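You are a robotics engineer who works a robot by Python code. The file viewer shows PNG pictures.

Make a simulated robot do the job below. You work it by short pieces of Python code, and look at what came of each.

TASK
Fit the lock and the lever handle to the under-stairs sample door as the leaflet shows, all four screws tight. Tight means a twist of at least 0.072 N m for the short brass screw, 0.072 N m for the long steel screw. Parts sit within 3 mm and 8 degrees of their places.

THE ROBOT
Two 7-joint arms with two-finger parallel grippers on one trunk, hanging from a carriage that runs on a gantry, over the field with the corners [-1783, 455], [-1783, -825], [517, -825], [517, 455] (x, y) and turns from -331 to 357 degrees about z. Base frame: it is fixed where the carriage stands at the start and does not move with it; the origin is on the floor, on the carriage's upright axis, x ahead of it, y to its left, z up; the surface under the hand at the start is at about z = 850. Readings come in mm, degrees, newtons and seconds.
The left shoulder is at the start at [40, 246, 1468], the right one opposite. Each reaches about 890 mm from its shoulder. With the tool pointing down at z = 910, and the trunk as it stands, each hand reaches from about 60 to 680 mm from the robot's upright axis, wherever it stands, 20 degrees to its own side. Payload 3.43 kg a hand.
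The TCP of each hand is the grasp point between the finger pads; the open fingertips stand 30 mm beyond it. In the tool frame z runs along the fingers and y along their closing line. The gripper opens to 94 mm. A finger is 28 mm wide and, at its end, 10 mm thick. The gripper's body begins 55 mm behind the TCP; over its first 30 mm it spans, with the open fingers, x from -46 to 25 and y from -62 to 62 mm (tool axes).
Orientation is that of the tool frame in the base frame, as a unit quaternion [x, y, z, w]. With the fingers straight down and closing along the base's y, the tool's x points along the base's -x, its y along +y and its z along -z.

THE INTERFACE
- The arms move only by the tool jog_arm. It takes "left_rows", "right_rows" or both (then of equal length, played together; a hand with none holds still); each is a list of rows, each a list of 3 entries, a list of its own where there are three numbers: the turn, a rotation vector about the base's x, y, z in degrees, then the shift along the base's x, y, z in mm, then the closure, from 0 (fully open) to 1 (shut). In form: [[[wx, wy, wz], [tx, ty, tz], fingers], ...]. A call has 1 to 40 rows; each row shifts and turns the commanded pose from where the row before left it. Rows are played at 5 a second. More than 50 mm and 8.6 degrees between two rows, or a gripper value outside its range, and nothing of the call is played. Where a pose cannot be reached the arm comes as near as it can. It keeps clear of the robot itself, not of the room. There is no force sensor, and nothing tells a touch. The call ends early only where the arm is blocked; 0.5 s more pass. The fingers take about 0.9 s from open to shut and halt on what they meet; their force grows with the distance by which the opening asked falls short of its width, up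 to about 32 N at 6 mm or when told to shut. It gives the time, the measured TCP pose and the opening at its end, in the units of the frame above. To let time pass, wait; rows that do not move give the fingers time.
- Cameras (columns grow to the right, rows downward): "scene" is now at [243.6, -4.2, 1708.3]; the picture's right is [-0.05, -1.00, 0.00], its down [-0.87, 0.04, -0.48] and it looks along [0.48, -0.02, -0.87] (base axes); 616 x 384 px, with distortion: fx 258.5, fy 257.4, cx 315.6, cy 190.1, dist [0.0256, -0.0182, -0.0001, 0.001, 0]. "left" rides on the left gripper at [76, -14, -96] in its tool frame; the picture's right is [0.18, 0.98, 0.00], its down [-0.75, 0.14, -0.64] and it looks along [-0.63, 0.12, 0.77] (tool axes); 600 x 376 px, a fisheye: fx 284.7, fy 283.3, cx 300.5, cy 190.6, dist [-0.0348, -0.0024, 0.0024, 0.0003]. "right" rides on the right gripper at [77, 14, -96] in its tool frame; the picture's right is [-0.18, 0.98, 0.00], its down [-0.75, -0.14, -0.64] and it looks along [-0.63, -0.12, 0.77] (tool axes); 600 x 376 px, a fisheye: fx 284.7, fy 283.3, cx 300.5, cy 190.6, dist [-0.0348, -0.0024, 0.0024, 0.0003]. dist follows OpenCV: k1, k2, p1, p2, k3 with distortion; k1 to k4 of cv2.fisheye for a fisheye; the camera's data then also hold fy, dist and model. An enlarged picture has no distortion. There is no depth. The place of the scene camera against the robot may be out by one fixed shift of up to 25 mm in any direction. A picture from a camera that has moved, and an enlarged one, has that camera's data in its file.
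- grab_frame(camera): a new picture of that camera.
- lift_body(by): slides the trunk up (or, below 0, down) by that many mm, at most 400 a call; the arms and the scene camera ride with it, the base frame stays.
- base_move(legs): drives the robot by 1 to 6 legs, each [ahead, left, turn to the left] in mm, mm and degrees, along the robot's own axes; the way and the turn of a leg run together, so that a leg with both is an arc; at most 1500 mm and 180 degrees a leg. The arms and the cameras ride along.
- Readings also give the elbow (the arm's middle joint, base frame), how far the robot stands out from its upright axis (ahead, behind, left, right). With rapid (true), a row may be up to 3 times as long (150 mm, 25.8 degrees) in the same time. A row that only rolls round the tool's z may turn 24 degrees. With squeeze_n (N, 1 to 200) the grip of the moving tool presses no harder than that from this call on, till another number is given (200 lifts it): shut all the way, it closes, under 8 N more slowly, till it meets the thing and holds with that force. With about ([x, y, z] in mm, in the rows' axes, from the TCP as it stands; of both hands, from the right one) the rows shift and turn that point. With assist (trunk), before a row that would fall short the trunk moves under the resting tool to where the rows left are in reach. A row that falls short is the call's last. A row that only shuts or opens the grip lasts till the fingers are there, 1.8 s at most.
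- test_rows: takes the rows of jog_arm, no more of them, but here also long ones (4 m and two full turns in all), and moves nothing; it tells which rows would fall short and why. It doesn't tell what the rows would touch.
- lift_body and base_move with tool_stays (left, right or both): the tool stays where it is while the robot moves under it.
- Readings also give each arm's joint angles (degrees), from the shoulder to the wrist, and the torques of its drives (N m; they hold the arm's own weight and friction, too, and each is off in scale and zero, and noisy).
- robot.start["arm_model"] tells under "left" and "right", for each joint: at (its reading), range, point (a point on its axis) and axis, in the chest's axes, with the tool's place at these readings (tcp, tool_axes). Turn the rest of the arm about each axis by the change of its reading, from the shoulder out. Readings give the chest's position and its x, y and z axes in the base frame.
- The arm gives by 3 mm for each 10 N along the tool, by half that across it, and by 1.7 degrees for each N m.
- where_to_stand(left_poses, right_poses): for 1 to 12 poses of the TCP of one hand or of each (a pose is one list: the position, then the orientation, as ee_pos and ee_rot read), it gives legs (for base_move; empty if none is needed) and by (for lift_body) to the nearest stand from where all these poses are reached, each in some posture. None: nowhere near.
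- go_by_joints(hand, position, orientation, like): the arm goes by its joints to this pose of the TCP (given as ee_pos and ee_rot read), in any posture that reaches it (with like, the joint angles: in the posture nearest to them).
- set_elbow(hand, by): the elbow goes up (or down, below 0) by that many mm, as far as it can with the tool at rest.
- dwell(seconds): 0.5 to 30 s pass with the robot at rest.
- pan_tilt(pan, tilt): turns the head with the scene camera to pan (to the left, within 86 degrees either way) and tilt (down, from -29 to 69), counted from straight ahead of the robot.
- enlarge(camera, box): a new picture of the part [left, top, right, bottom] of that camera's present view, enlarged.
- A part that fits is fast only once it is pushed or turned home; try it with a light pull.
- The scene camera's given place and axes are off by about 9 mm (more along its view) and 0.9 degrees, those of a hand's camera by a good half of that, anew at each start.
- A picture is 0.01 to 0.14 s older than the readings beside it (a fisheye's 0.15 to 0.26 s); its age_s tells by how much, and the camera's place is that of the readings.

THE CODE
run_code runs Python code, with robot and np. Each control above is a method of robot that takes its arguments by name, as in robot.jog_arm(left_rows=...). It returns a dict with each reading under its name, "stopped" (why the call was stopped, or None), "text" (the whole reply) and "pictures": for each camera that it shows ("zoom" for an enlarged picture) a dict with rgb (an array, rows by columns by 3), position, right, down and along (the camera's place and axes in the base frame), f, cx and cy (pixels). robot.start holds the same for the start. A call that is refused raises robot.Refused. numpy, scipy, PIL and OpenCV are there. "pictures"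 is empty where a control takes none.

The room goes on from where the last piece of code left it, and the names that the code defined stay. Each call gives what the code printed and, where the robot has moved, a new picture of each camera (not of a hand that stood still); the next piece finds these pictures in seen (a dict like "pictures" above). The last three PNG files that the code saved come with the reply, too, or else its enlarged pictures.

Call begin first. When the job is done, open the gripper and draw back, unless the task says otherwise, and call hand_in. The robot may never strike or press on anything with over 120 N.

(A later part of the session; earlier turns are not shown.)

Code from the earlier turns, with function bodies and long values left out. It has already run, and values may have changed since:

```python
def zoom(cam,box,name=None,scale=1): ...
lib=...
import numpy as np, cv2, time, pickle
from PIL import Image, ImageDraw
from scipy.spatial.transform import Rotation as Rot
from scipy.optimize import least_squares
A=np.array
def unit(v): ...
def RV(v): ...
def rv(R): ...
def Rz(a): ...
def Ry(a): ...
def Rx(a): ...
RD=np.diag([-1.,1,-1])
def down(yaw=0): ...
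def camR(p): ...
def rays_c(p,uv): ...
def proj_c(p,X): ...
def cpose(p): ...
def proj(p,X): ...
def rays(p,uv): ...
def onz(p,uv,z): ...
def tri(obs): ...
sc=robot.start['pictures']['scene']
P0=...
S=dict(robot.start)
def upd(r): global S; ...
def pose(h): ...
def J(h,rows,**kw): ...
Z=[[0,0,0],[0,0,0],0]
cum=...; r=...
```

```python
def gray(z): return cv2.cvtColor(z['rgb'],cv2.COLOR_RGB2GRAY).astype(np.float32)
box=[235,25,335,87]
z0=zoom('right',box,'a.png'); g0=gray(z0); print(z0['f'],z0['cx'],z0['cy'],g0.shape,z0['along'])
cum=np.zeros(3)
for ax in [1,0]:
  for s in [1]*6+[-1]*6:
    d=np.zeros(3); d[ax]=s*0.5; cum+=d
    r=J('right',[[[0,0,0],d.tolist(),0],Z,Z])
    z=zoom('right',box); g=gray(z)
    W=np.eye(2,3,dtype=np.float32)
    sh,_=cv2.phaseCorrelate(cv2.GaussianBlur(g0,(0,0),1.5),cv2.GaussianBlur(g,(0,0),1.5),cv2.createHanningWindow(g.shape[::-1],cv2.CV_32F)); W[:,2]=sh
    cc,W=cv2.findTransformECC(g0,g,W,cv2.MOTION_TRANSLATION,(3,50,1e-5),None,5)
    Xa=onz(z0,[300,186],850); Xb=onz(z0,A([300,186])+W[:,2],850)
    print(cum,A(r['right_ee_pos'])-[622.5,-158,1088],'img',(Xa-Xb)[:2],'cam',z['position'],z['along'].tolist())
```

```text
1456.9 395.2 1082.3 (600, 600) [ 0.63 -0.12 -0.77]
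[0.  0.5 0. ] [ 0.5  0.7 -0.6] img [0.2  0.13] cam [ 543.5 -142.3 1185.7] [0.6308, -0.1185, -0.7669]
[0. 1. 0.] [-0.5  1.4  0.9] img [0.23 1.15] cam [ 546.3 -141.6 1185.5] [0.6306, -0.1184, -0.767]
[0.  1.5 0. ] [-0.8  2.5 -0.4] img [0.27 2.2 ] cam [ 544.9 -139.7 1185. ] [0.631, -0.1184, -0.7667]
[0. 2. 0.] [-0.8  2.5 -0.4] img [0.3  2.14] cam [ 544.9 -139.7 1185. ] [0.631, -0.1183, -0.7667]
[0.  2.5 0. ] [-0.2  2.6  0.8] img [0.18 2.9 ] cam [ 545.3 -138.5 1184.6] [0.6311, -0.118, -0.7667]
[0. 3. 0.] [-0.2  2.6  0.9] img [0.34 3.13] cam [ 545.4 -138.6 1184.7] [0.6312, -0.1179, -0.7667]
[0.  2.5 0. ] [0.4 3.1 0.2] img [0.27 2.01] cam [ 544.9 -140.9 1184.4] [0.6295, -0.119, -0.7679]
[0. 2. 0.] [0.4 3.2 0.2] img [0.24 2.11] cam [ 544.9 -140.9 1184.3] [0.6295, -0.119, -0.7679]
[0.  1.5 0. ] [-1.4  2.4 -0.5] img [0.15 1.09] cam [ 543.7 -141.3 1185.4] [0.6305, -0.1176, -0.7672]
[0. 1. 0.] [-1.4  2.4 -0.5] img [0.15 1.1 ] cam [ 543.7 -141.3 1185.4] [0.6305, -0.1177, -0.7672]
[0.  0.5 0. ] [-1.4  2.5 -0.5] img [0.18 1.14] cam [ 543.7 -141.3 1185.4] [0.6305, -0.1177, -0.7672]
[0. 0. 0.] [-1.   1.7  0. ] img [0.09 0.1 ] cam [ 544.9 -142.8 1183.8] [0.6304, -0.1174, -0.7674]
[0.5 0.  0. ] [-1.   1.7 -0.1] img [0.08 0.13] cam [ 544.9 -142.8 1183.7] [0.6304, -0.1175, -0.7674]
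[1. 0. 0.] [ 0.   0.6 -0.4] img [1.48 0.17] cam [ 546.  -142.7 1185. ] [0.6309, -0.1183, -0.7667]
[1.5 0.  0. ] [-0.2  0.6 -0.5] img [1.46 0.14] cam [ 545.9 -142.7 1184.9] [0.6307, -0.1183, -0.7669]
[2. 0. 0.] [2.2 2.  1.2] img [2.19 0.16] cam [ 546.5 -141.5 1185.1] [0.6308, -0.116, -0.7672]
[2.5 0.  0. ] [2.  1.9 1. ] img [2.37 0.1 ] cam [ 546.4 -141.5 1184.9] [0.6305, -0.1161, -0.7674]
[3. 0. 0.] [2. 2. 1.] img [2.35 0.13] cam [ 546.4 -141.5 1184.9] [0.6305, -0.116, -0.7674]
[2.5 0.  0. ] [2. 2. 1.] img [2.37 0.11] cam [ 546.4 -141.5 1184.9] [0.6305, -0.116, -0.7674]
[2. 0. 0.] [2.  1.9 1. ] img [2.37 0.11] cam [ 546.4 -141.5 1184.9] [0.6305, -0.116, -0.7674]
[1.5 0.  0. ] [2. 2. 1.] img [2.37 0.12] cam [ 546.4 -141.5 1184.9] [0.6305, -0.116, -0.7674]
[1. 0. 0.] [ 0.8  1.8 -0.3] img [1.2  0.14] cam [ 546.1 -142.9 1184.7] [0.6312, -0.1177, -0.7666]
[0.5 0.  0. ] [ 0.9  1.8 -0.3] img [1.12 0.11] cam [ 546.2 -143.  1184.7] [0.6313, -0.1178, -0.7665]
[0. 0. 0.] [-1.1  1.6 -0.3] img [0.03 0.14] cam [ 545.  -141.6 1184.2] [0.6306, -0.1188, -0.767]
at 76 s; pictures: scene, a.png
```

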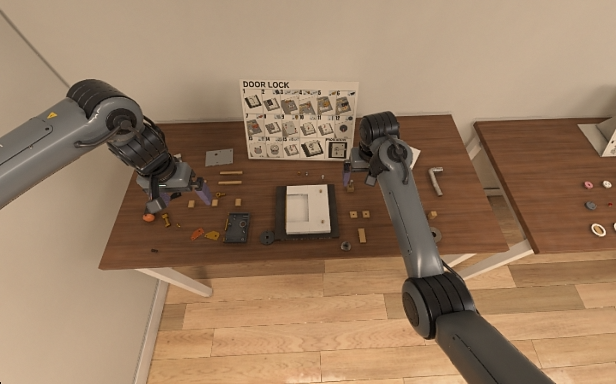

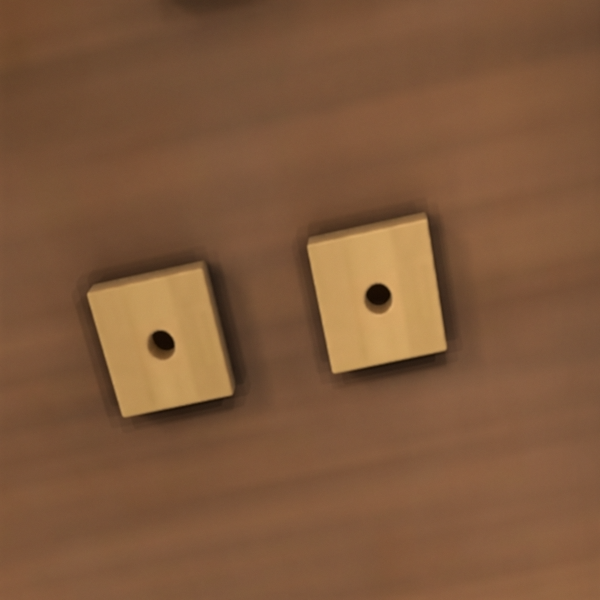

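```python
lib=r'''
AM=robot.start['arm_model']
def fk(h,q,all=False):
    m=AM[h]; R=np.eye(3); t=np.zeros(3); pts=[]; axs=[]
    for i in range(7):
        a=unit(m['axis'][i]); p=A(m['point'][i])
        pts.append(R@p+t); axs.append(R@a)
        Ri=RV(a*(q[i]-m['at'][i])); t=R@(p-Ri@p)+t; R=R@Ri
    P=R@A(m['tcp'])+t; T=R@A(m['tool_axes']).T
    return (P,T,A(pts),A(axs)) if all else (P,T)
def chest():
    return A(S['chest position'],float),Rz(S['robot x, y, heading'][2])
def ik(h,p,R,q0=None,ch=None,w=0.02):
    c,Rc=ch if ch is not None else chest()
    pl=Rc.T@(A(p)-c); Rl=Rc.T@R
    rg=A(AM[h]['range']); q0=A(S[h+'_joint angles'] if q0 is None else q0,float)
    q0=np.clip(q0,rg[:,0]+1.01,rg[:,1]-1.01)
    def f(q):
        P,T=fk(h,q); return np.r_[P-pl,rv(T@Rl.T)*5,w*(q-q0)]
    s=least_squares(f,q0,bounds=(rg[:,0]+1,rg[:,1]-1))
    return s.x,np.linalg.norm(s.fun[:6])
def ikall(h,p,R,ch=None,n=12,seed=0):
    rg=A(AM[h]['range']); g=np.random.default_rng(seed); out=[]
    for i in range(n):
        q,e=ik(h,p,R,g.uniform(rg[:,0],rg[:,1]),ch,0.005)
        if e<1: out.append((np.min(np.minimum(q-rg[:,0],rg[:,1]-q)),q))
    return sorted(out,key=lambda a:-a[0])
def slerp(R0,R1,s): return RV(rv(R1@R0.T)*s)@R0
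class Short(Exception): pass
def plan(h,way,v=25,w=6,tip=None,start=None):
    """rows through waypoints [(p,R)], p is the place of the tool point tip"""
    p,R=start if start is not None else CMD[h]; tip=np.zeros(3) if tip is None else A(tip,float)
    out=[]
    for p1,R1 in way:
        R1=R if R1 is None else R1
        a=p+R@tip; p1=a if p1 is None else A(p1,float); R0=R
        ang=np.linalg.norm(rv(R1@R0.T))
        n=int(max(1,np.ceil((np.linalg.norm(p1-a)+np.radians(ang)*np.linalg.norm(tip)*(v>10))/v),np.ceil(ang/w)))
        for i in range(1,n+1):
            Rn=slerp(R0,R1,i/n); pn=a+(p1-a)*i/n-Rn@tip
            out.append((pn,Rn)); p,R=pn,Rn
    return out
def torows(h,ps,g):
    p,R=CMD[h]; rows=[]
    for pn,Rn in ps:
        rows.append([rv(Rn@R.T).tolist(),(pn-p).tolist(),float(g)]); p,R=pn,Rn
    return rows
def resid(h):
    p,R=pose(h); return p-CMD[h][0],rv(R@CMD[h][1].T)
def play(h,ps,g=None,settle=1,test=True,strict=True,**kw):
    if g is not None: G[h]=g
    ps=list(ps)+[ps[-1]]*settle
    for i in range(0,len(ps),40):
        ch=ps[i:i+40]; rows=torows(h,ch,G[h])
        if test and i==0:
            t=robot.test_rows(**{h+'_rows':rows}); LAST['test']=t
            if not okrows(t): raise Short('test: '+t['text'])
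        r=upd(robot.jog_arm(**{h+'_rows':rows},**kw)); LAST['r']=r
        CMD[h]=ch[-1]
        if r['stopped']:
            print('STOPPED',r['stopped'],resid(h)); CMD[h]=pose(h)
            if strict: raise Short(r['stopped'])
            return r
    e=resid(h); LOG.append((h,CMD[h][0].copy(),CMD[h][1].copy(),e[0],e[1],S[h+'_joint angles'],S[h+'_joint torques']))
    if strict and (np.linalg.norm(e[0])>4.5 or np.linalg.norm(e[1])>1.5): print('OFF',h,e)
    return r
def mv(h,p=None,R=None,v=25,w=6,tip=None,**kw): return play(h,plan(h,[(p,R)],v,w,tip),**kw)
def path(h,way,v=25,w=6,tip=None,**kw): return play(h,plan(h,way,v,w,tip),**kw)
def rel(h,d,v=25,**kw): return mv(h,CMD[h][0]+A(d,float),None,v,**kw)
def grip(h,g=None,mm=None,sq=None,n=2):
    if mm is not None: g=1-mm/94.
    G[h]=float(np.clip(g,0,1)); kw={} if sq is None else dict(squeeze_n=sq)
    r=upd(robot.jog_arm(**{h+'_rows':[[[0,0,0],[0,0,0],G[h]]]*n},**kw))
    return r[h+'_opening']
def quat(R): return Rot.from_matrix(R).as_quat().tolist()
def sync(h,n=10,d=(0,0,1.5),apply=True):
    """average the readings over small dithers to find the commanded pose"""
    p0,R0=CMD[h]; E=[];F=[]
    for i in range(n):
        play(h,[(p0+A(d)*((i+1)%2),R0)],settle=1,test=False,strict=False); e=resid(h); E.append(e[0]);F.append(e[1])
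    if n%2: play(h,[(p0,R0)],test=False)
    e=np.mean(E,0); f=np.mean(F,0)
    if apply: CMD[h]=(p0+e,RV(f)@R0)
    return e,f,np.std(E,0),np.std(F,0)
'''
open('lib2.py','w').write(lib); exec(lib)
CMD={'right':(A([622.0,-157.1,1088.0]),RD.copy()),'left':(A([543.4,307.5,1153.2]),RD.copy())}; G={'left':0.,'right':0.}; LAST={}; LOG=[]
t=robot.test_rows(right_rows=[[[0,0,0],[0,0,-20],0]]); print({k:v for k,v in t.items() if k!='pictures'})
t=robot.test_rows(right_rows=[[[0,0,0],[400,0,-20],0]]); print({k:v for k,v in t.items() if k!='pictures'})
for h in CMD:
    P,T,pts,axs=fk(h,[0]*7,True); print(h,P,T,pts,axs,sep='\n')
```

```text
{'stopped': None, 'text': 'every row is in reach', 'every row is in reach': ''}
{'stopped': None, 'text': 'right hand would fall short: row 1 (row 1: the arm is stretched; short by 313.0 mm and 0.0 degrees; no clear posture reaches the last pose from here; with assist the robot looks for a place from which the rows are in reach)', 'right hand would fall short': 'row 1 (row 1: the arm is stretched; short by 313.0 mm and 0.0 degrees; no clear posture reaches the last pose from here; with assist the robot looks for a place from which the rows are in reach)'}
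right
[  40.03 -246.03 -890.01]
[[-1.  0. -0.]
 [ 0.  1.  0.]
 [ 0.  0. -1.]]
[[  40.   -173.2     0.  ]
 [  40.   -246.2     0.  ]
 [  40.04 -246.16 -101.63]
 [  71.3  -246.17 -338.82]
 [  40.01 -246.12 -621.86]
 [  40.02 -246.08 -700.01]
 [  40.03 -246.06 -755.01]]
[[ 0. -1.  0.]
 [-1.  0. -0.]
 [-0.  0. -1.]
 [-0. -1. -0.]
 [-1.  0.  0.]
 [-0. -1. -0.]
 [-0.  0. -1.]]
left
[  40.13  246.09 -889.9 ]
[[-1.  0.  0.]
 [ 0.  1. -0.]
 [-0. -0. -1.]]
[[  40.    173.2     0.  ]
 [  40.    246.2     0.  ]
 [  40.01  246.17 -101.61]
 [  71.31  246.17 -338.79]
 [  40.05  246.15 -621.78]
 [  40.    246.16 -699.9 ]
 [  40.05  246.1  -754.9 ]]
[[ 0. -1.  0.]
 [ 1.  0.  0.]
 [-0.  0.  1.]
 [ 0. -1.  0.]
 [ 1. -0.  0.]
 [-0. -1.  0.]
 [-0.  0.  1.]]
at 76 s; pictures: scene
```

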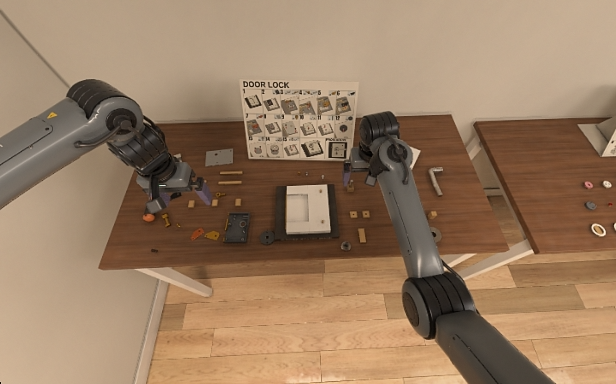

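```python
def okrows(t): return 'every row is in reach' in t['text']
def gj(h,p,R,like=None):
    kw={} if like is None else dict(like=[float(x) for x in like])
    r=upd(robot.go_by_joints(hand=h,position=A(p,float).tolist(),orientation=quat(R),**kw))
    CMD[h]=(A(p,float),R.copy()); print('gj',r['stopped'],resid(h),S[h+'_joint angles']); return r
q,e=ik('left',[543,307,1100],RD,[30,10,0,70,0,-100,0]);print(q,e)
gj('left',[543,307,1100],RD,q)
print(sync('left',apply=False))
```

```text
[  23.2     2.81    6.56   90.83   -0.03 -114.     -7.01] 1.482131658282482
Traceback (most recent call last):
  File "code10", line 8, in <module>
    gj('left',[543,307,1100],RD,q)
    ~~^^^^^^^^^^^^^^^^^^^^^^^^^^^^
  File "code10", line 5, in gj
    r=upd(robot.go_by_joints(hand=h,position=A(p,float).tolist(),orientation=quat(R),**kw))
          ~~~~~~~~~~~~~~~~~~^^^^^^^^^^^^^^^^^^^^^^^^^^^^^^^^^^^^^^^^^^^^^^^^^^^^^^^^^^^^^^
Refused: it found no way there; nothing moved
at 76 s; pictures: scene
```

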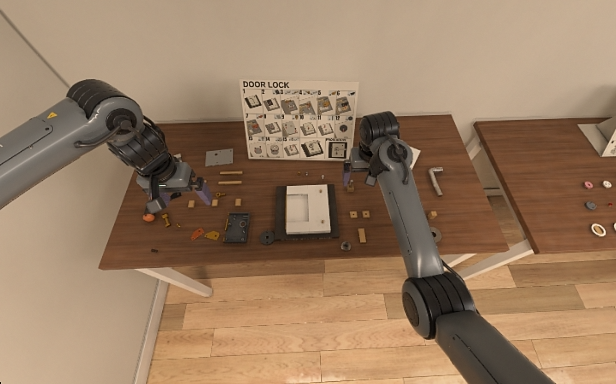

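```python
lf=robot.start['pictures']['left']
print(tri([(sc,(149,217)),(lf,(440,139))]))
print(tri([(sc,(179,225)),(lf,(392,105))]))
print(tri([(sc,(154,251)),(lf,(442,66))]))
for p in ([600,280,1060],[580,250,1040],[543,307,1060]):
    q,e=ik('left',p,RD,[30,10,0,70,0,-100,0]);print(p,q,e)
try:
    q,e=ik('left',[600,280,1060],RD,[30,10,0,70,0,-100,0])
    gj('left',[600,280,1060],RD,q)
except robot.Refused as e: print(e)
```

```text
(array([602.37, 520.19, 925.55]), array([0.82, 0.82]))
(array([599.02, 460.25, 850.85]), array([2.59, 2.59]))
(array([508.04, 514.48, 862.6 ]), array([0.55, 0.55]))
[600, 280, 1060] [  31.01    1.84    3.33   72.76   -0.56 -103.83   -3.15] 0.0010239927565150215
[580, 250, 1040] [  26.62    0.31    0.42   76.37    0.43 -103.     -0.82] 0.0013456013870857702
[543, 307, 1060] [  21.35    2.5     6.85   87.12   -0.54 -108.62   -6.67] 0.0033330075188477528
it found no way there; nothing moved
at 76 s; pictures: scene
```

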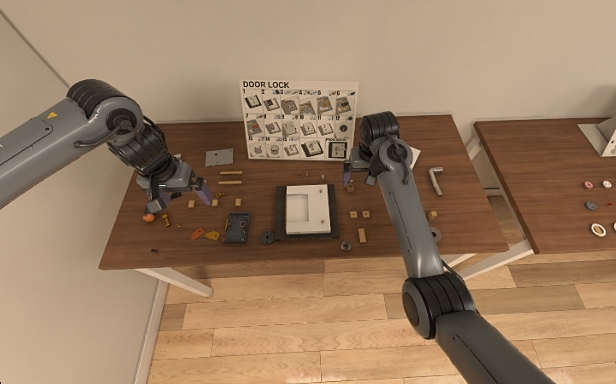

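```python
mv('left',[600,280,1060],RD); print(S['left_joint angles'],resid('left'),S['left_elbow'])
for i in range(3):
    r=upd(robot.set_elbow(hand='left',by=-120)); print(r['stopped'],S['left_joint angles'],resid('left'),S['left_elbow'])
print(r['text'])
```

```text
[84.7, 28.0, -109.8, 59.0, -68.4, 7.2, 123.2] (array([-0.9,  0. ,  0.8]), array([0.  , 0.11, 0.  ])) [352.8, 379.9, 1427.5]
None [69.4, 27.9, -73.5, 50.9, -83.3, -18.1, 109.3] (array([0. , 0.3, 0.4]), array([0., 0., 0.])) [340.6, 378.2, 1367.9]
None [69.5, 27.9, -73.5, 51.0, -83.3, -18.0, 109.4] (array([0.1, 0.1, 0.6]), array([0., 0., 0.])) [340.6, 378.2, 1367.9]
None [69.5, 27.9, -73.6, 51.0, -83.3, -18.0, 109.4] (array([0.2, 0.2, 0.6]), array([0., 0., 0.])) [336.6, 380.3, 1365.6]
time: 80.1
left_ee_pos: [600.2, 280.2, 1060.6]
left_ee_rot: [0.0, 1.0, 0.0, 0.0]
left_opening: 93.9
left_joint angles: [69.5, 27.9, -73.6, 51.0, -83.3, -18.0, 109.4]
left_joint torques: [25.45, 3.06, 6.06, 2.97, -0.11, -0.04, -0.1]
left_elbow: [336.6, 380.3, 1365.6]
left hand out of reach, approached as far as the arm can: row 1
right_ee_pos: [621.5, -156.6, 1087.4]
right_ee_rot: [0.0, 1.0, 0.0, -0.001]
right_opening: 94.0
right_joint angles: [37.3, -5.9, -3.8, 66.5, -9.6, -104.3, 16.0]
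right_joint torques: [22.13, -2.41, 0.54, 9.83, -0.01, -0.03, 0.07]
right_elbow: [270.8, -211.3, 1218.7]
trunk travel left (down, up): [-781.0, 0.0]
robot x, y, heading: [-1.1, 0.8, -0.1]
stands out: [670.0, 94.0, 453.0, 309.0]
chest position: [0.8, -0.9, 1468.4]
chest axes: [[1.0, 0.0, 0.0], [0.0, 1.0, 0.0], [0.0, 0.0, 1.0]]
head pan, tilt: [-2.8, 61.0]
at 80 s; pictures: scene, left
```

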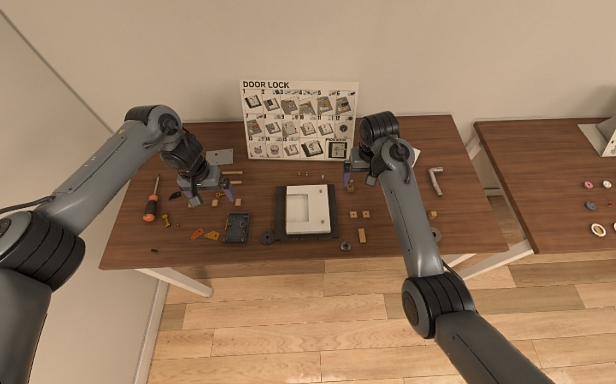

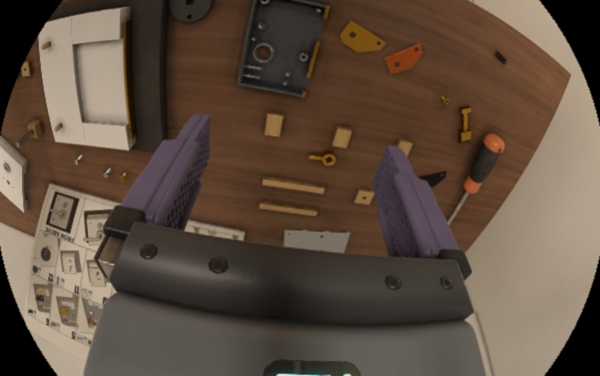

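```python
mv('left',[640,280,1110],Ry(-40)@RD); print(S['left_joint angles'],resid('left'),S['left_elbow'])
for i in range(2):
    r=upd(robot.set_elbow(hand='left',by=-120)); print(r['stopped'],S['left_joint angles'],resid('left'),S['left_elbow'])
mv('left',[580,280,1040],RD); print(S['left_joint angles'],resid('left'),S['left_elbow'])
```

```text
[60.8, 49.4, -74.4, 91.0, -42.8, -38.0, 107.7] (array([-0.6,  0.2, -0.4]), array([ 0.04,  0.12, -0.11])) [256.5, 484.3, 1354.4]
None [31.0, 35.1, -27.0, 90.0, -47.8, -53.7, 77.5] (array([ 0.1, -0.2,  0.2]), array([-0.07,  0.12, -0.15])) [211.3, 426.9, 1236.0]
None [18.5, 9.1, 2.1, 92.6, -27.3, -69.1, 27.1] (array([-0.1, -0.2, -0.1]), array([-0.07,  0.12, -0.15])) [178.5, 300.1, 1161.2]
[29.1, -1.1, 13.5, 73.3, -33.4, -103.6, 21.4] (array([-1.4, -2. ,  0.4]), array([ 0.11, -0.11,  0.  ])) [231.9, 246.1, 1187.0]
at 87 s; pictures: scene, left
```

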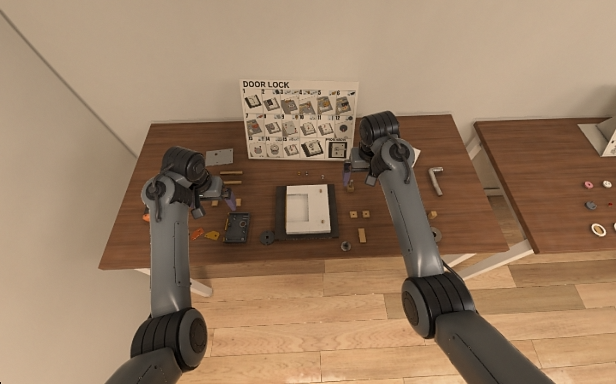

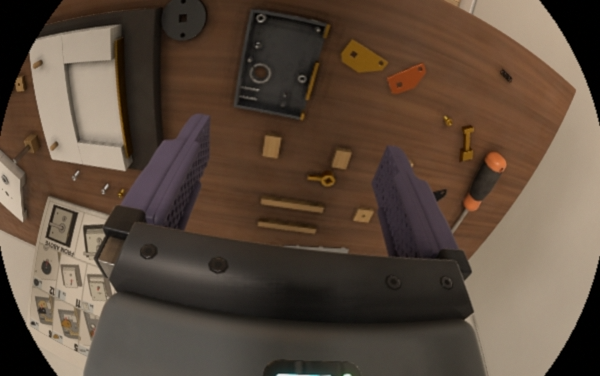

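```python
mv('left',[600,280,1010],RD); mv('right',[620,-200,1010],RD)
r=upd(robot.base_move(legs=[[180,0,0]],tool_stays='both'))
print(r['text'])
for h in CMD: print(h,resid(h),sync(h,12))
```

```text
time: 91.6
left_ee_pos: [600.0, 279.9, 1010.2]
left_ee_rot: [0.0, 1.0, 0.001, 0.002]
left_opening: 93.9
left_joint angles: [17.8, -3.4, 15.6, 85.3, -35.0, -103.9, 20.3]
left_joint torques: [17.87, 2.26, -1.2, 8.72, 0.02, -0.08, -0.12]
left_elbow: [253.8, 234.5, 1154.5]
right_ee_pos: [620.2, -200.0, 1009.9]
right_ee_rot: [0.0, 1.0, 0.0, -0.001]
right_opening: 94.0
right_joint angles: [19.1, -2.9, -1.3, 82.2, -11.6, -101.7, 13.5]
right_joint torques: [17.69, -1.67, 0.54, 9.71, 0.0, -0.05, 0.06]
right_elbow: [259.3, -229.1, 1159.8]
trunk travel left (down, up): [-780.0, 1.0]
robot x, y, heading: [83.3, -0.4, 0.0]
stands out: [585.0, 94.0, 357.0, 306.0]
chest position: [81.8, 0.5, 1467.4]
chest axes: [[1.0, 0.0, -0.0001], [0.0, 1.0, 0.0], [0.0001, 0.0, 1.0]]
head pan, tilt: [-2.8, 61.0]
cut short: leg 1
right (array([ 0.2,  0. , -0.1]), array([0.  , 0.11, 0.  ])) (array([ 0.62,  0.14, -0.68]), array([0.  , 0.11, 0.  ]), array([0.48, 0.65, 0.66]), array([0., 0., 0.]))
left (array([ 0.2, -0.1,  0.2]), array([ 0.11, -0.23,  0.  ])) (array([ 0.47, -0.09, -0.62]), array([ 0.11, -0.22,  0.  ]), array([0.44, 0.52, 0.83]), array([0.  , 0.03, 0.  ]))
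at 105 s; pictures: scene, right, left
```

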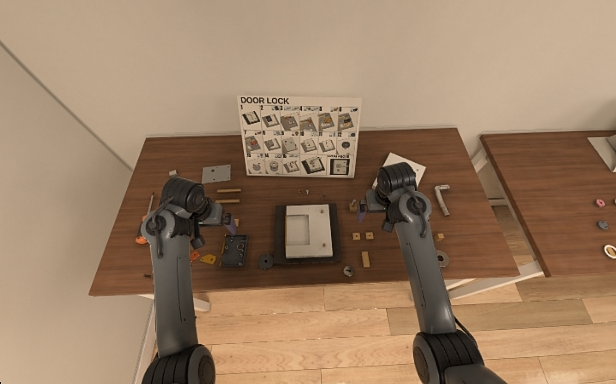

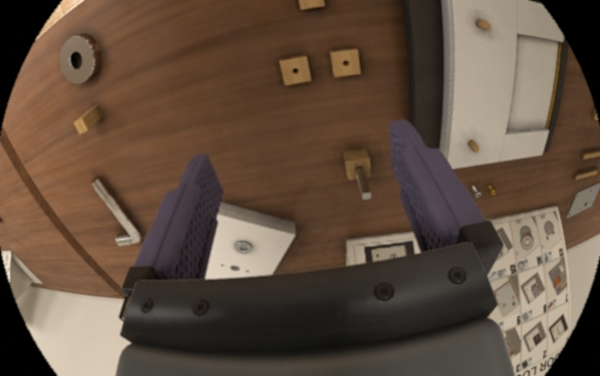

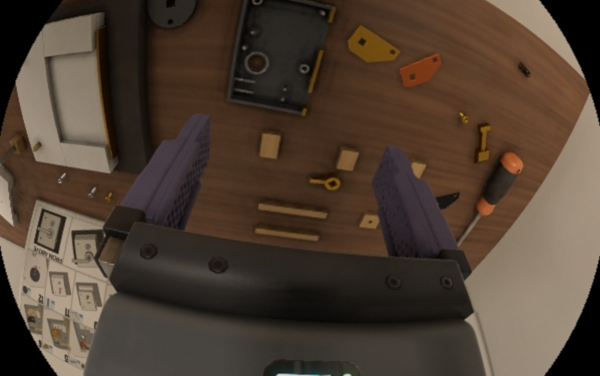

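```python
def drive(legs=None,lift=None,n=12):
    if legs is not None: r=upd(robot.base_move(legs=legs))
    else: r=upd(robot.lift_body(by=lift))
    print('stopped',r['stopped'],r['robot x, y, heading'],r['chest position'],[l for l in r['text'].split('\n') if 'short' in l or 'bump' in l])
    for h in CMD:
        CMD[h]=pose(h); s=sync(h,n); print(h,CMD[h][0],rv(CMD[h][1]@RD.T),s[0])
drive([[110,0,0]])
print(S['left_joint angles'],S['right_joint angles'])
```

```text
stopped None [197.0, 1.8, -0.0] [195.6, -1.4, 1468.0] []
right [ 732.02 -199.75 1009.33] [0.   0.11 0.  ] [-0.08 -0.75  0.23]
left [ 713.02  279.95 1009.32] [ 0.11 -0.22  0.  ] [ 0.42 -1.75 -0.18]
[17.8, -3.4, 15.4, 85.4, -34.6, -104.0, 20.1] [18.9, -2.9, -1.4, 82.5, -11.4, -101.7, 13.5]
at 120 s; pictures: scene, right, left
```

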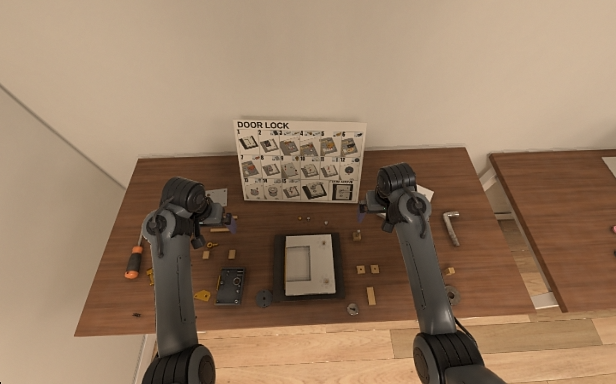

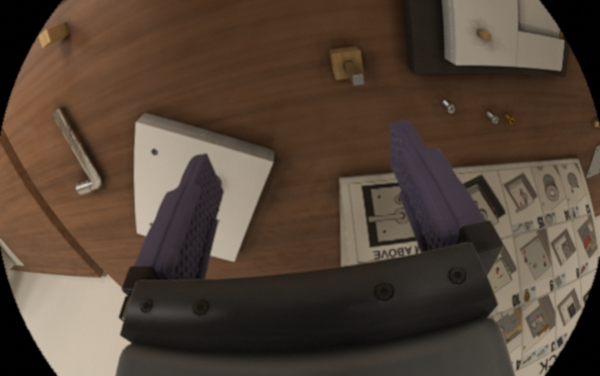

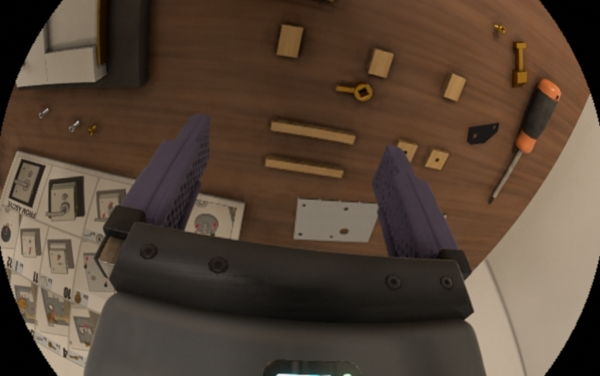

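```python
sc2=seen['scene']
for a,b in [((241,80),(233,120)),((359,82),(367,123)),((248,159),(243,201)),((345,161),(359,204))]:
    print(tri([(sc,a),(sc2,b)]))
print(onz(seen['right'],(340,177),850),onz(seen['right'],(580,158),850),onz(seen['left'],(244,202),850),onz(seen['left'],(16,151),850))
z=zoom('scene',[225,112,375,210],'a.png',2)
```

```text
(array([1044.19,  224.85, 1094.78]), array([4.01, 4.01]))
(array([1015.81, -195.78, 1091.03]), array([0.15, 0.15]))
(array([884.58, 244.31, 840.04]), array([1.8, 1.8]))
(array([ 820.37, -159.65,  895.88]), array([14.65, 14.65]))
[ 853.04 -177.15  850.  ] [880.89 249.65 850.  ] [878.08 238.96 850.  ] [ 848.64 -180.09  850.  ]
at 120 s; pictures: a.png
```

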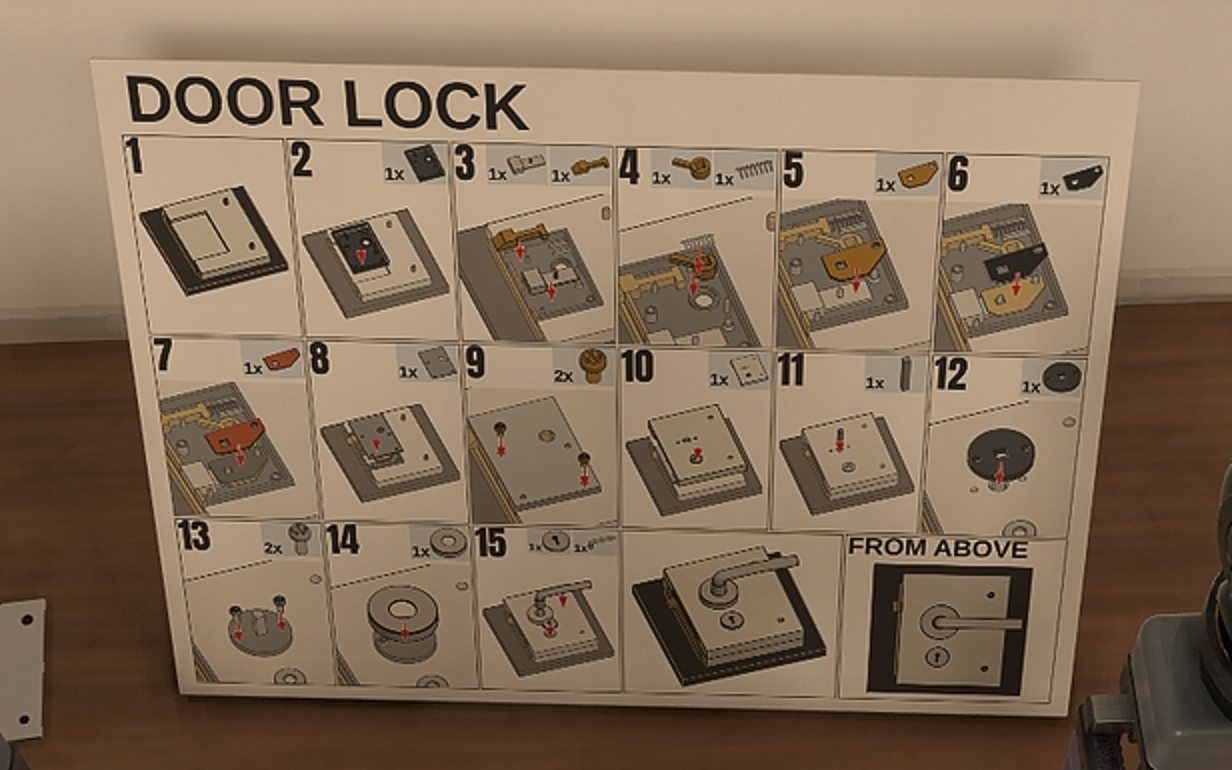

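```python
MOUNT={}
def nominal(h):
    p=robot.start['pictures'][h]; R=RD.T@camR(p)
    return (A([76.,-14,-96]) if h=='left' else A([77.,14,-96])),R
for h in CMD: MOUNT[h]=nominal(h)
def attach(z,h):
    z['h']=h; z['tool']=(CMD[h][0].copy(),CMD[h][1].copy()); z['read']=pose(h); z['open']=S[h+'_opening']; return remount(z)
def remount(z):
    p,R=z['tool']; c,Rm=MOUNT[z['h']]; z['C']=p+R@c; z['R']=R@Rm; return z
def snap(h,box=None,name=None,scale=1):
    if box is None:
        z=robot.grab_frame(camera=h)['pictures'][h]
        if name: Image.fromarray(z['rgb']).resize((int(600*scale),int(376*scale)),Image.BICUBIC).save(name)
    else: z=zoom(h,box,name,scale)
    return attach(dict(z),h)
def toolR(az=0,tilt=0,roll=0): return Rz(az)@Ry(-tilt)@RD@Rz(roll)
CAL={'left':[],'right':[]}
def calrun(h,lst):
    for az,tilt,roll,d,ty,tz in lst:
        R=toolR(az,tilt,roll); T=A([865+(tz-850)*0.68,ty,tz]); p=T-R[:,2]*d
        try: mv(h,p,R,v=30,w=8,settle=3)
        except Short as e: print('skip',(az,tilt,roll,d),str(e)[:200]); continue
        CAL[h].append(snap(h,[175,0,425,235])); print((az,tilt,roll,d),p,resid(h),S[h+'_joint angles'])
mv('left',[650,380,1020],RD)
mv('right',[720,-120,1070],toolR(0,40,0))
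calrun('right',[(0,50,0,200,-60,950),(0,50,50,160,-40,960),(0,50,100,200,-40,960),(0,50,150,170,-40,960),(25,55,75,160,20,970),(35,45,0,170,40,950),(30,70,-40,170,20,990),(10,55,-90,200,0,970),(10,45,-130,170,-20,960),(-15,50,-60,160,-80,960),(-20,65,0,170,-90,980),(-10,30,20,170,-60,930),(10,25,-20,150,-20,910),(10,70,30,230,-20,990)])
mv('right',[720,-120,1070],toolR(0,40,0))
def sheet(ims,name,n=4,s=300):
    rows=(len(ims)+n-1)//n; W=Image.new('RGB',(n*s,rows*s))
    for i,im in enumerate(ims):
        im=Image.fromarray(im if isinstance(im,np.ndarray) else im['rgb']); k=s/max(im.size)
        W.paste(im.resize((int(im.width*k),int(im.height*k)),Image.LANCZOS),(i%n*s,i//n*s))
    W.save(name)
sheet(CAL['right'],'a.png')
```

```text
Traceback (most recent call last):
  File "code17", line 25, in <module>
    mv('left',[650,380,1020],RD)
    ~~^^^^^^^^^^^^^^^^^^^^^^^^^^
Short: test: left hand would fall short: row 1, 2, 3, 4, 5 (row 1: the arm would meet the robot's body; short by 12.0 mm and 0.0 degrees; another posture of the arm reaches the last pose; with assist the robot looks for a place from which the rows are in reach)
at 120 s; pictures: scene
```

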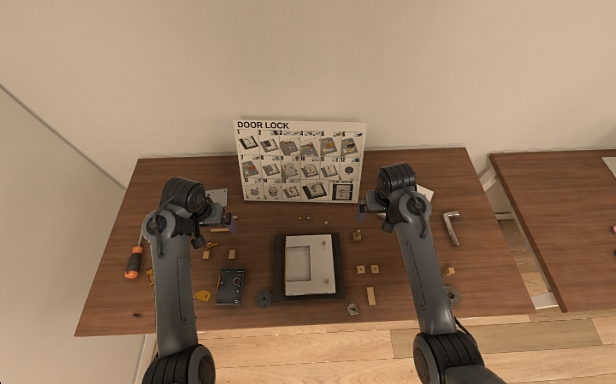

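```python
mv('left',[730,380,1020],toolR(0,25,0))
mv('right',[720,-120,1070],toolR(0,40,0))
calrun('right',[(0,50,0,200,-60,950),(0,50,50,160,-40,960),(0,50,100,200,-40,960),(0,50,150,170,-40,960),(25,55,75,160,20,970),(35,45,0,170,40,950),(30,70,-40,170,20,990),(10,55,-90,200,0,970),(10,45,-130,170,-20,960),(-15,50,-60,160,-80,960),(-20,65,0,170,-90,980),(-10,30,20,170,-60,930),(10,25,-20,150,-20,910),(10,70,30,230,-20,990)])
mv('right',[720,-120,1070],toolR(0,40,0))
def sheet(ims,name,n=4,s=300):
    rows=(len(ims)+n-1)//n; W=Image.new('RGB',(n*s,rows*s))
    for i,im in enumerate(ims):
        im=Image.fromarray(im if isinstance(im,np.ndarray) else im['rgb']); k=s/max(im.size)
        W.paste(im.resize((int(im.width*k),int(im.height*k)),Image.LANCZOS),(i%n*s,i//n*s))
    W.save(name)
sheet(CAL['right'],'a.png')
```

```text
(0, 50, 0, 200) [ 779.79  -60.   1078.56] (array([-0.49, -0.5 ,  1.04]), array([ 0.1 , -0.31, -0.21])) [29.1, 20.1, -60.1, 95.4, 22.5, -66.2, 41.2]
(0, 50, 50, 160) [ 817.23  -40.   1062.85] (array([-0.63,  0.4 ,  0.55]), array([-0.05, -0.06, -0.16])) [22.3, 3.3, -44.1, 82.7, 31.3, -56.1, 64.9]
(0, 50, 100, 200) [ 786.59  -40.   1088.56] (array([-0.79,  0.6 ,  0.84]), array([-0.05, -0.32, -0.15])) [12.5, -8.3, -33.1, 90.9, 44.6, -52.1, 85.5]
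(0, 50, 150, 170) [ 809.57  -40.   1069.27] (array([-0.47,  0.8 ,  0.03]), array([-0.04,  0.03,  0.17])) [14.6, -9.6, -29.5, 84.2, 37.8, -49.1, 139.7]
(25, 55, 75, 160) [ 827.82  -35.39 1061.77] (array([-1.72, -0.71,  0.23]), array([-0.02, -0.06,  0.09])) [25.4, 16.1, -41.4, 84.9, -10.8, -40.1, 110.5]
(35, 45, 0, 170) [ 834.53  -28.95 1070.21] (array([-0.53, -0.85,  1.59]), array([ 0.06, -0.26,  0.02])) [48.5, 24.0, -63.2, 78.9, -33.0, -32.1, 66.6]
(30, 70, -40, 170) [ 821.85  -59.87 1048.14] (array([-0.65,  0.47,  2.46]), array([-0.03,  0.02,  0.21])) [45.5, 32.5, -85.6, 82.5, 15.9, -18.8, 20.7]
(10, 55, -90, 200) [ 785.26  -28.45 1084.72] (array([-0.46, -0.35,  0.78]), array([ 0.  , -0.24,  0.05])) [57.4, 27.8, -91.7, 95.3, -3.1, -59.3, -1.3]
(10, 45, -130, 170) [ 821.42  -40.87 1080.21] (array([-0.62,  0.87,  1.09]), array([0.26, 0.05, 0.26])) [66.6, 24.0, -91.3, 85.4, -32.8, -48.1, -17.4]
(-15, 50, -60, 160) [ 821.41  -48.28 1062.85] (array([-1.21,  1.08,  0.45]), array([ 0.18, -0.26,  0.2 ])) [47.1, 16.1, -76.0, 80.1, 3.0, -74.8, 23.4]
(-20, 65, 0, 170) [ 808.62  -37.3  1051.85] (array([-0.42,  0.3 ,  2.75]), array([-0.11, -0.1 ,  0.  ])) [50.7, 7.5, -100.0, 68.4, 50.6, -76.6, 62.9]
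(-10, 30, 20, 170) [ 835.69  -45.24 1077.22] (array([-0.89, -0.66,  0.48]), array([-0.2 ,  0.02,  0.06])) [33.1, -1.1, -38.1, 73.8, 16.3, -80.0, 50.5]
(10, 25, -20, 150) [ 843.37  -31.01 1045.95] (array([0.43, 0.21, 1.15]), array([ 0.12, -0.37, -0.18])) [34.4, -2.7, -26.6, 66.0, -19.1, -72.8, 16.1]
(10, 70, 30, 230) [ 747.35  -57.53 1068.66] (array([0.85, 0.53, 0.14]), array([ 0.13, -0.29, -0.09])) [1.8, 8.6, -37.6, 98.7, 26.1, -27.7, 35.2]
at 156 s; pictures: scene, right, left, a.png
```

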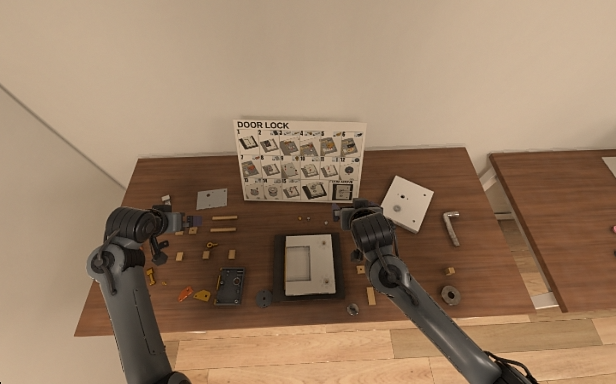

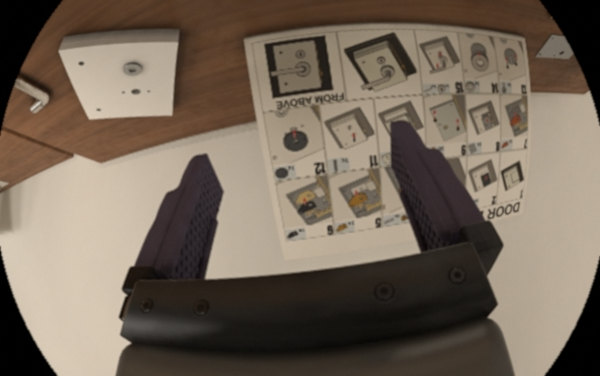

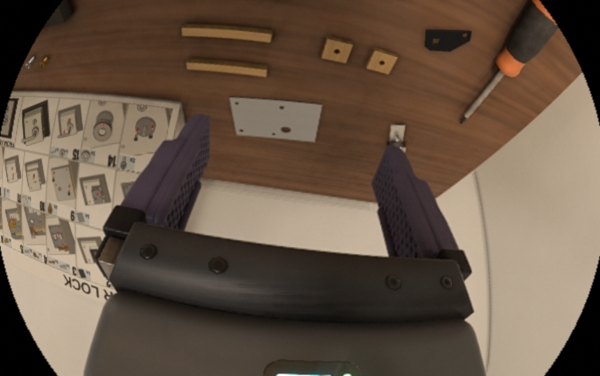

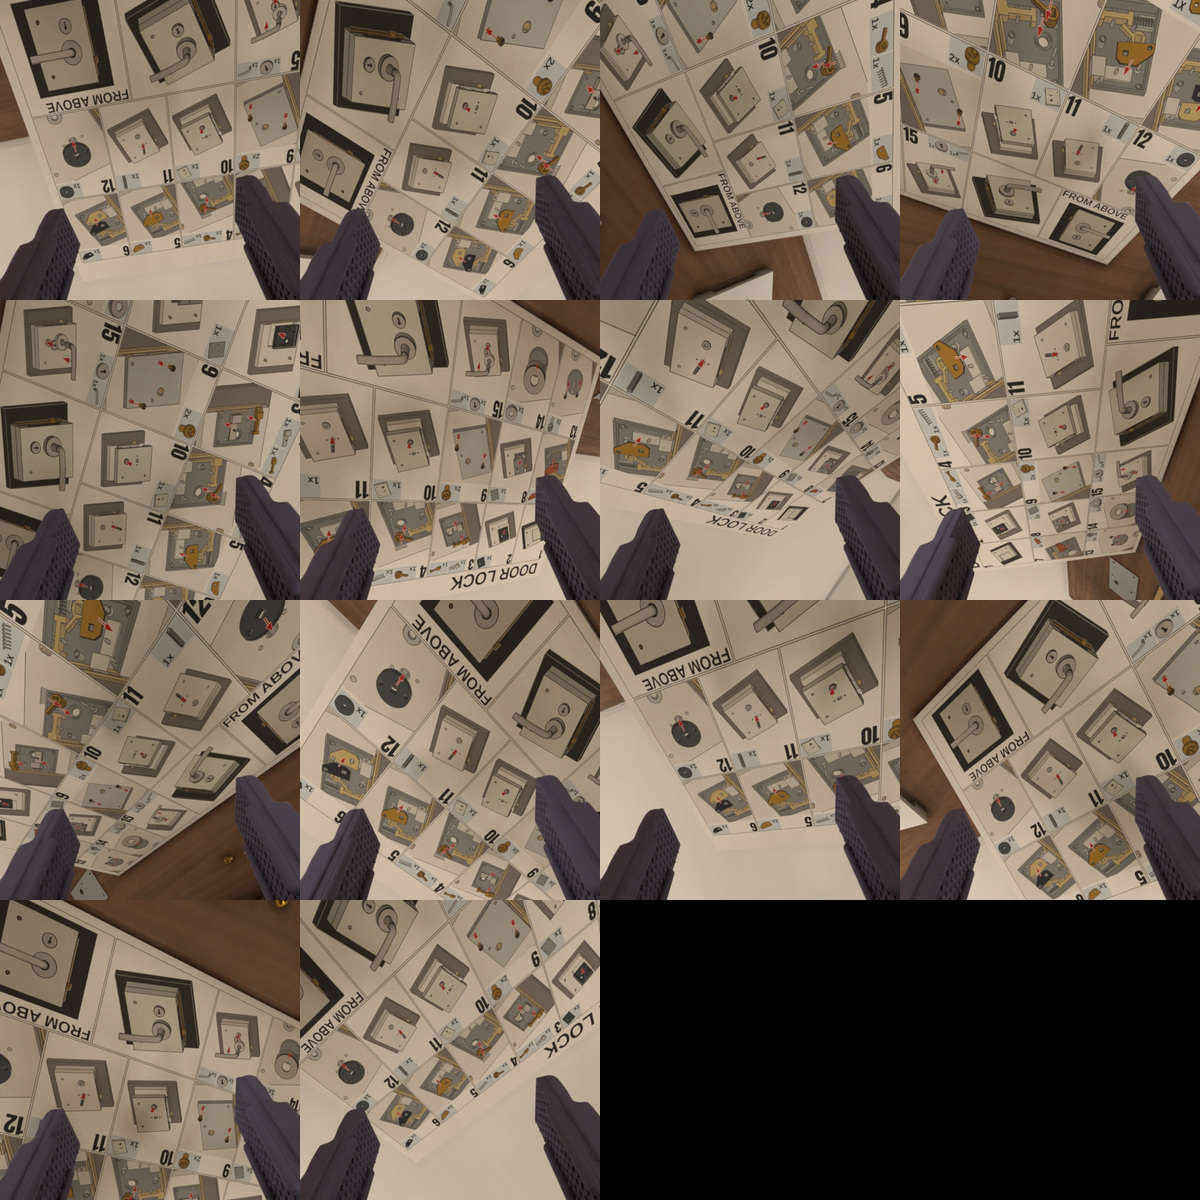

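```python
mv('right',[730,-350,1030],toolR(0,25,0))
mv('left',[720,200,1070],toolR(0,40,0))
calrun('left',[(0,50,0,200,100,950),(0,50,-50,170,80,960),(0,50,-100,200,80,960),(0,50,-150,170,80,960),(-25,55,-75,170,20,970),(-35,45,0,180,20,950),(-30,70,40,190,30,990),(-10,55,90,200,50,970),(-10,45,130,180,60,960),(15,50,60,170,120,960),(20,65,0,180,130,980),(10,30,-20,170,100,930),(-10,25,20,160,60,910),(-10,70,-30,230,60,990)])
mv('left',[720,200,1070],toolR(0,40,0))
sheet(CAL['left'],'a.png')
```

```text
(0, 50, 0, 200) [ 779.79  100.   1078.56] (array([ 0.91,  2.  , -1.56]), array([0.06, 0.1 , 0.15])) [20.4, 19.7, -47.9, 98.3, 22.0, -63.0, 30.5]
(0, 50, -50, 170) [ 809.57   80.   1069.27] (array([-0.77, -1.3 , -0.47]), array([-0.  , -0.13,  0.02])) [15.3, 1.1, -33.0, 89.0, 30.9, -54.3, 52.7]
(0, 50, -100, 200) [ 786.59   80.   1088.56] (array([0.11, 0.7 , 1.74]), array([-0.22, -0.08,  0.11])) [8.6, -9.5, -24.5, 95.5, 38.8, -52.1, 81.0]
(0, 50, -150, 170) [ 809.57   80.   1069.27] (array([-1.77, -0.2 ,  1.03]), array([ 0.07,  0.13, -0.16])) [11.2, -9.6, -22.4, 89.0, 33.4, -49.5, 135.8]
(-25, 55, -75, 170) [ 820.39   78.85 1067.51] (array([-0.39,  1.25, -0.61]), array([ 0.09, -0.07, -0.22])) [19.8, 17.4, -31.7, 89.2, -16.5, -39.7, 107.0]
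(-35, 45, 0, 180) [ 828.74   93.   1077.28] (array([0.26, 1.1 , 0.42]), array([-0.03, -0.22,  0.25])) [41.9, 29.9, -52.3, 83.7, -37.8, -31.2, 61.5]
(-30, 70, 40, 190) [ 805.58  119.27 1054.98] (array([-0.88,  1.53, -0.08]), array([-0.25, -0.28,  0.07])) [34.1, 39.8, -69.4, 88.9, 9.6, -14.3, 13.2]
(-10, 55, 90, 200) [ 785.26   78.45 1084.72] (array([0.74, 2.05, 1.28]), array([-0.01, -0.31,  0.13])) [47.3, 34.8, -80.4, 99.1, 1.7, -55.6, -15.3]
(-10, 45, 130, 180) [ 814.45   82.1  1087.28] (array([0.95, 0.1 , 0.52]), array([-0.02,  0.03, -0.16])) [57.8, 30.8, -79.1, 90.5, -31.9, -50.4, -28.9]
(15, 50, 60, 170) [ 814.01   86.29 1069.27] (array([-0.11, -0.29,  0.83]), array([0.11, 0.13, 0.08])) [42.3, 20.7, -71.4, 85.5, 12.4, -74.5, 10.5]
(20, 65, 0, 180) [ 800.1    74.2  1056.07] (array([ 0.1 , -0.4 , -0.17]), array([-0.07, -0.29,  0.14])) [44.8, 11.3, -92.9, 72.3, 63.8, -70.3, 45.6]
(10, 30, -20, 170) [ 835.69   85.24 1077.22] (array([ 1.51, -1.44, -0.42]), array([ 0.23, -0.08, -0.06])) [30.2, 0.0, -33.1, 76.7, 21.2, -79.2, 40.8]
(-10, 25, 20, 160) [ 839.21   71.74 1055.01] (array([1.39, 0.16, 0.59]), array([ 0.2 , -0.36,  0.36])) [30.2, -2.1, -20.1, 72.1, -15.1, -76.0, 6.1]
(-10, 70, -30, 230) [ 747.35   97.53 1068.66] (array([ 0.85, -0.23,  0.94]), array([-0.03, -0.12,  0.11])) [-6.6, -1.0, -18.9, 102.0, 10.4, -25.4, 25.6]
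at 194 s; pictures: scene, right, left, a.png
```

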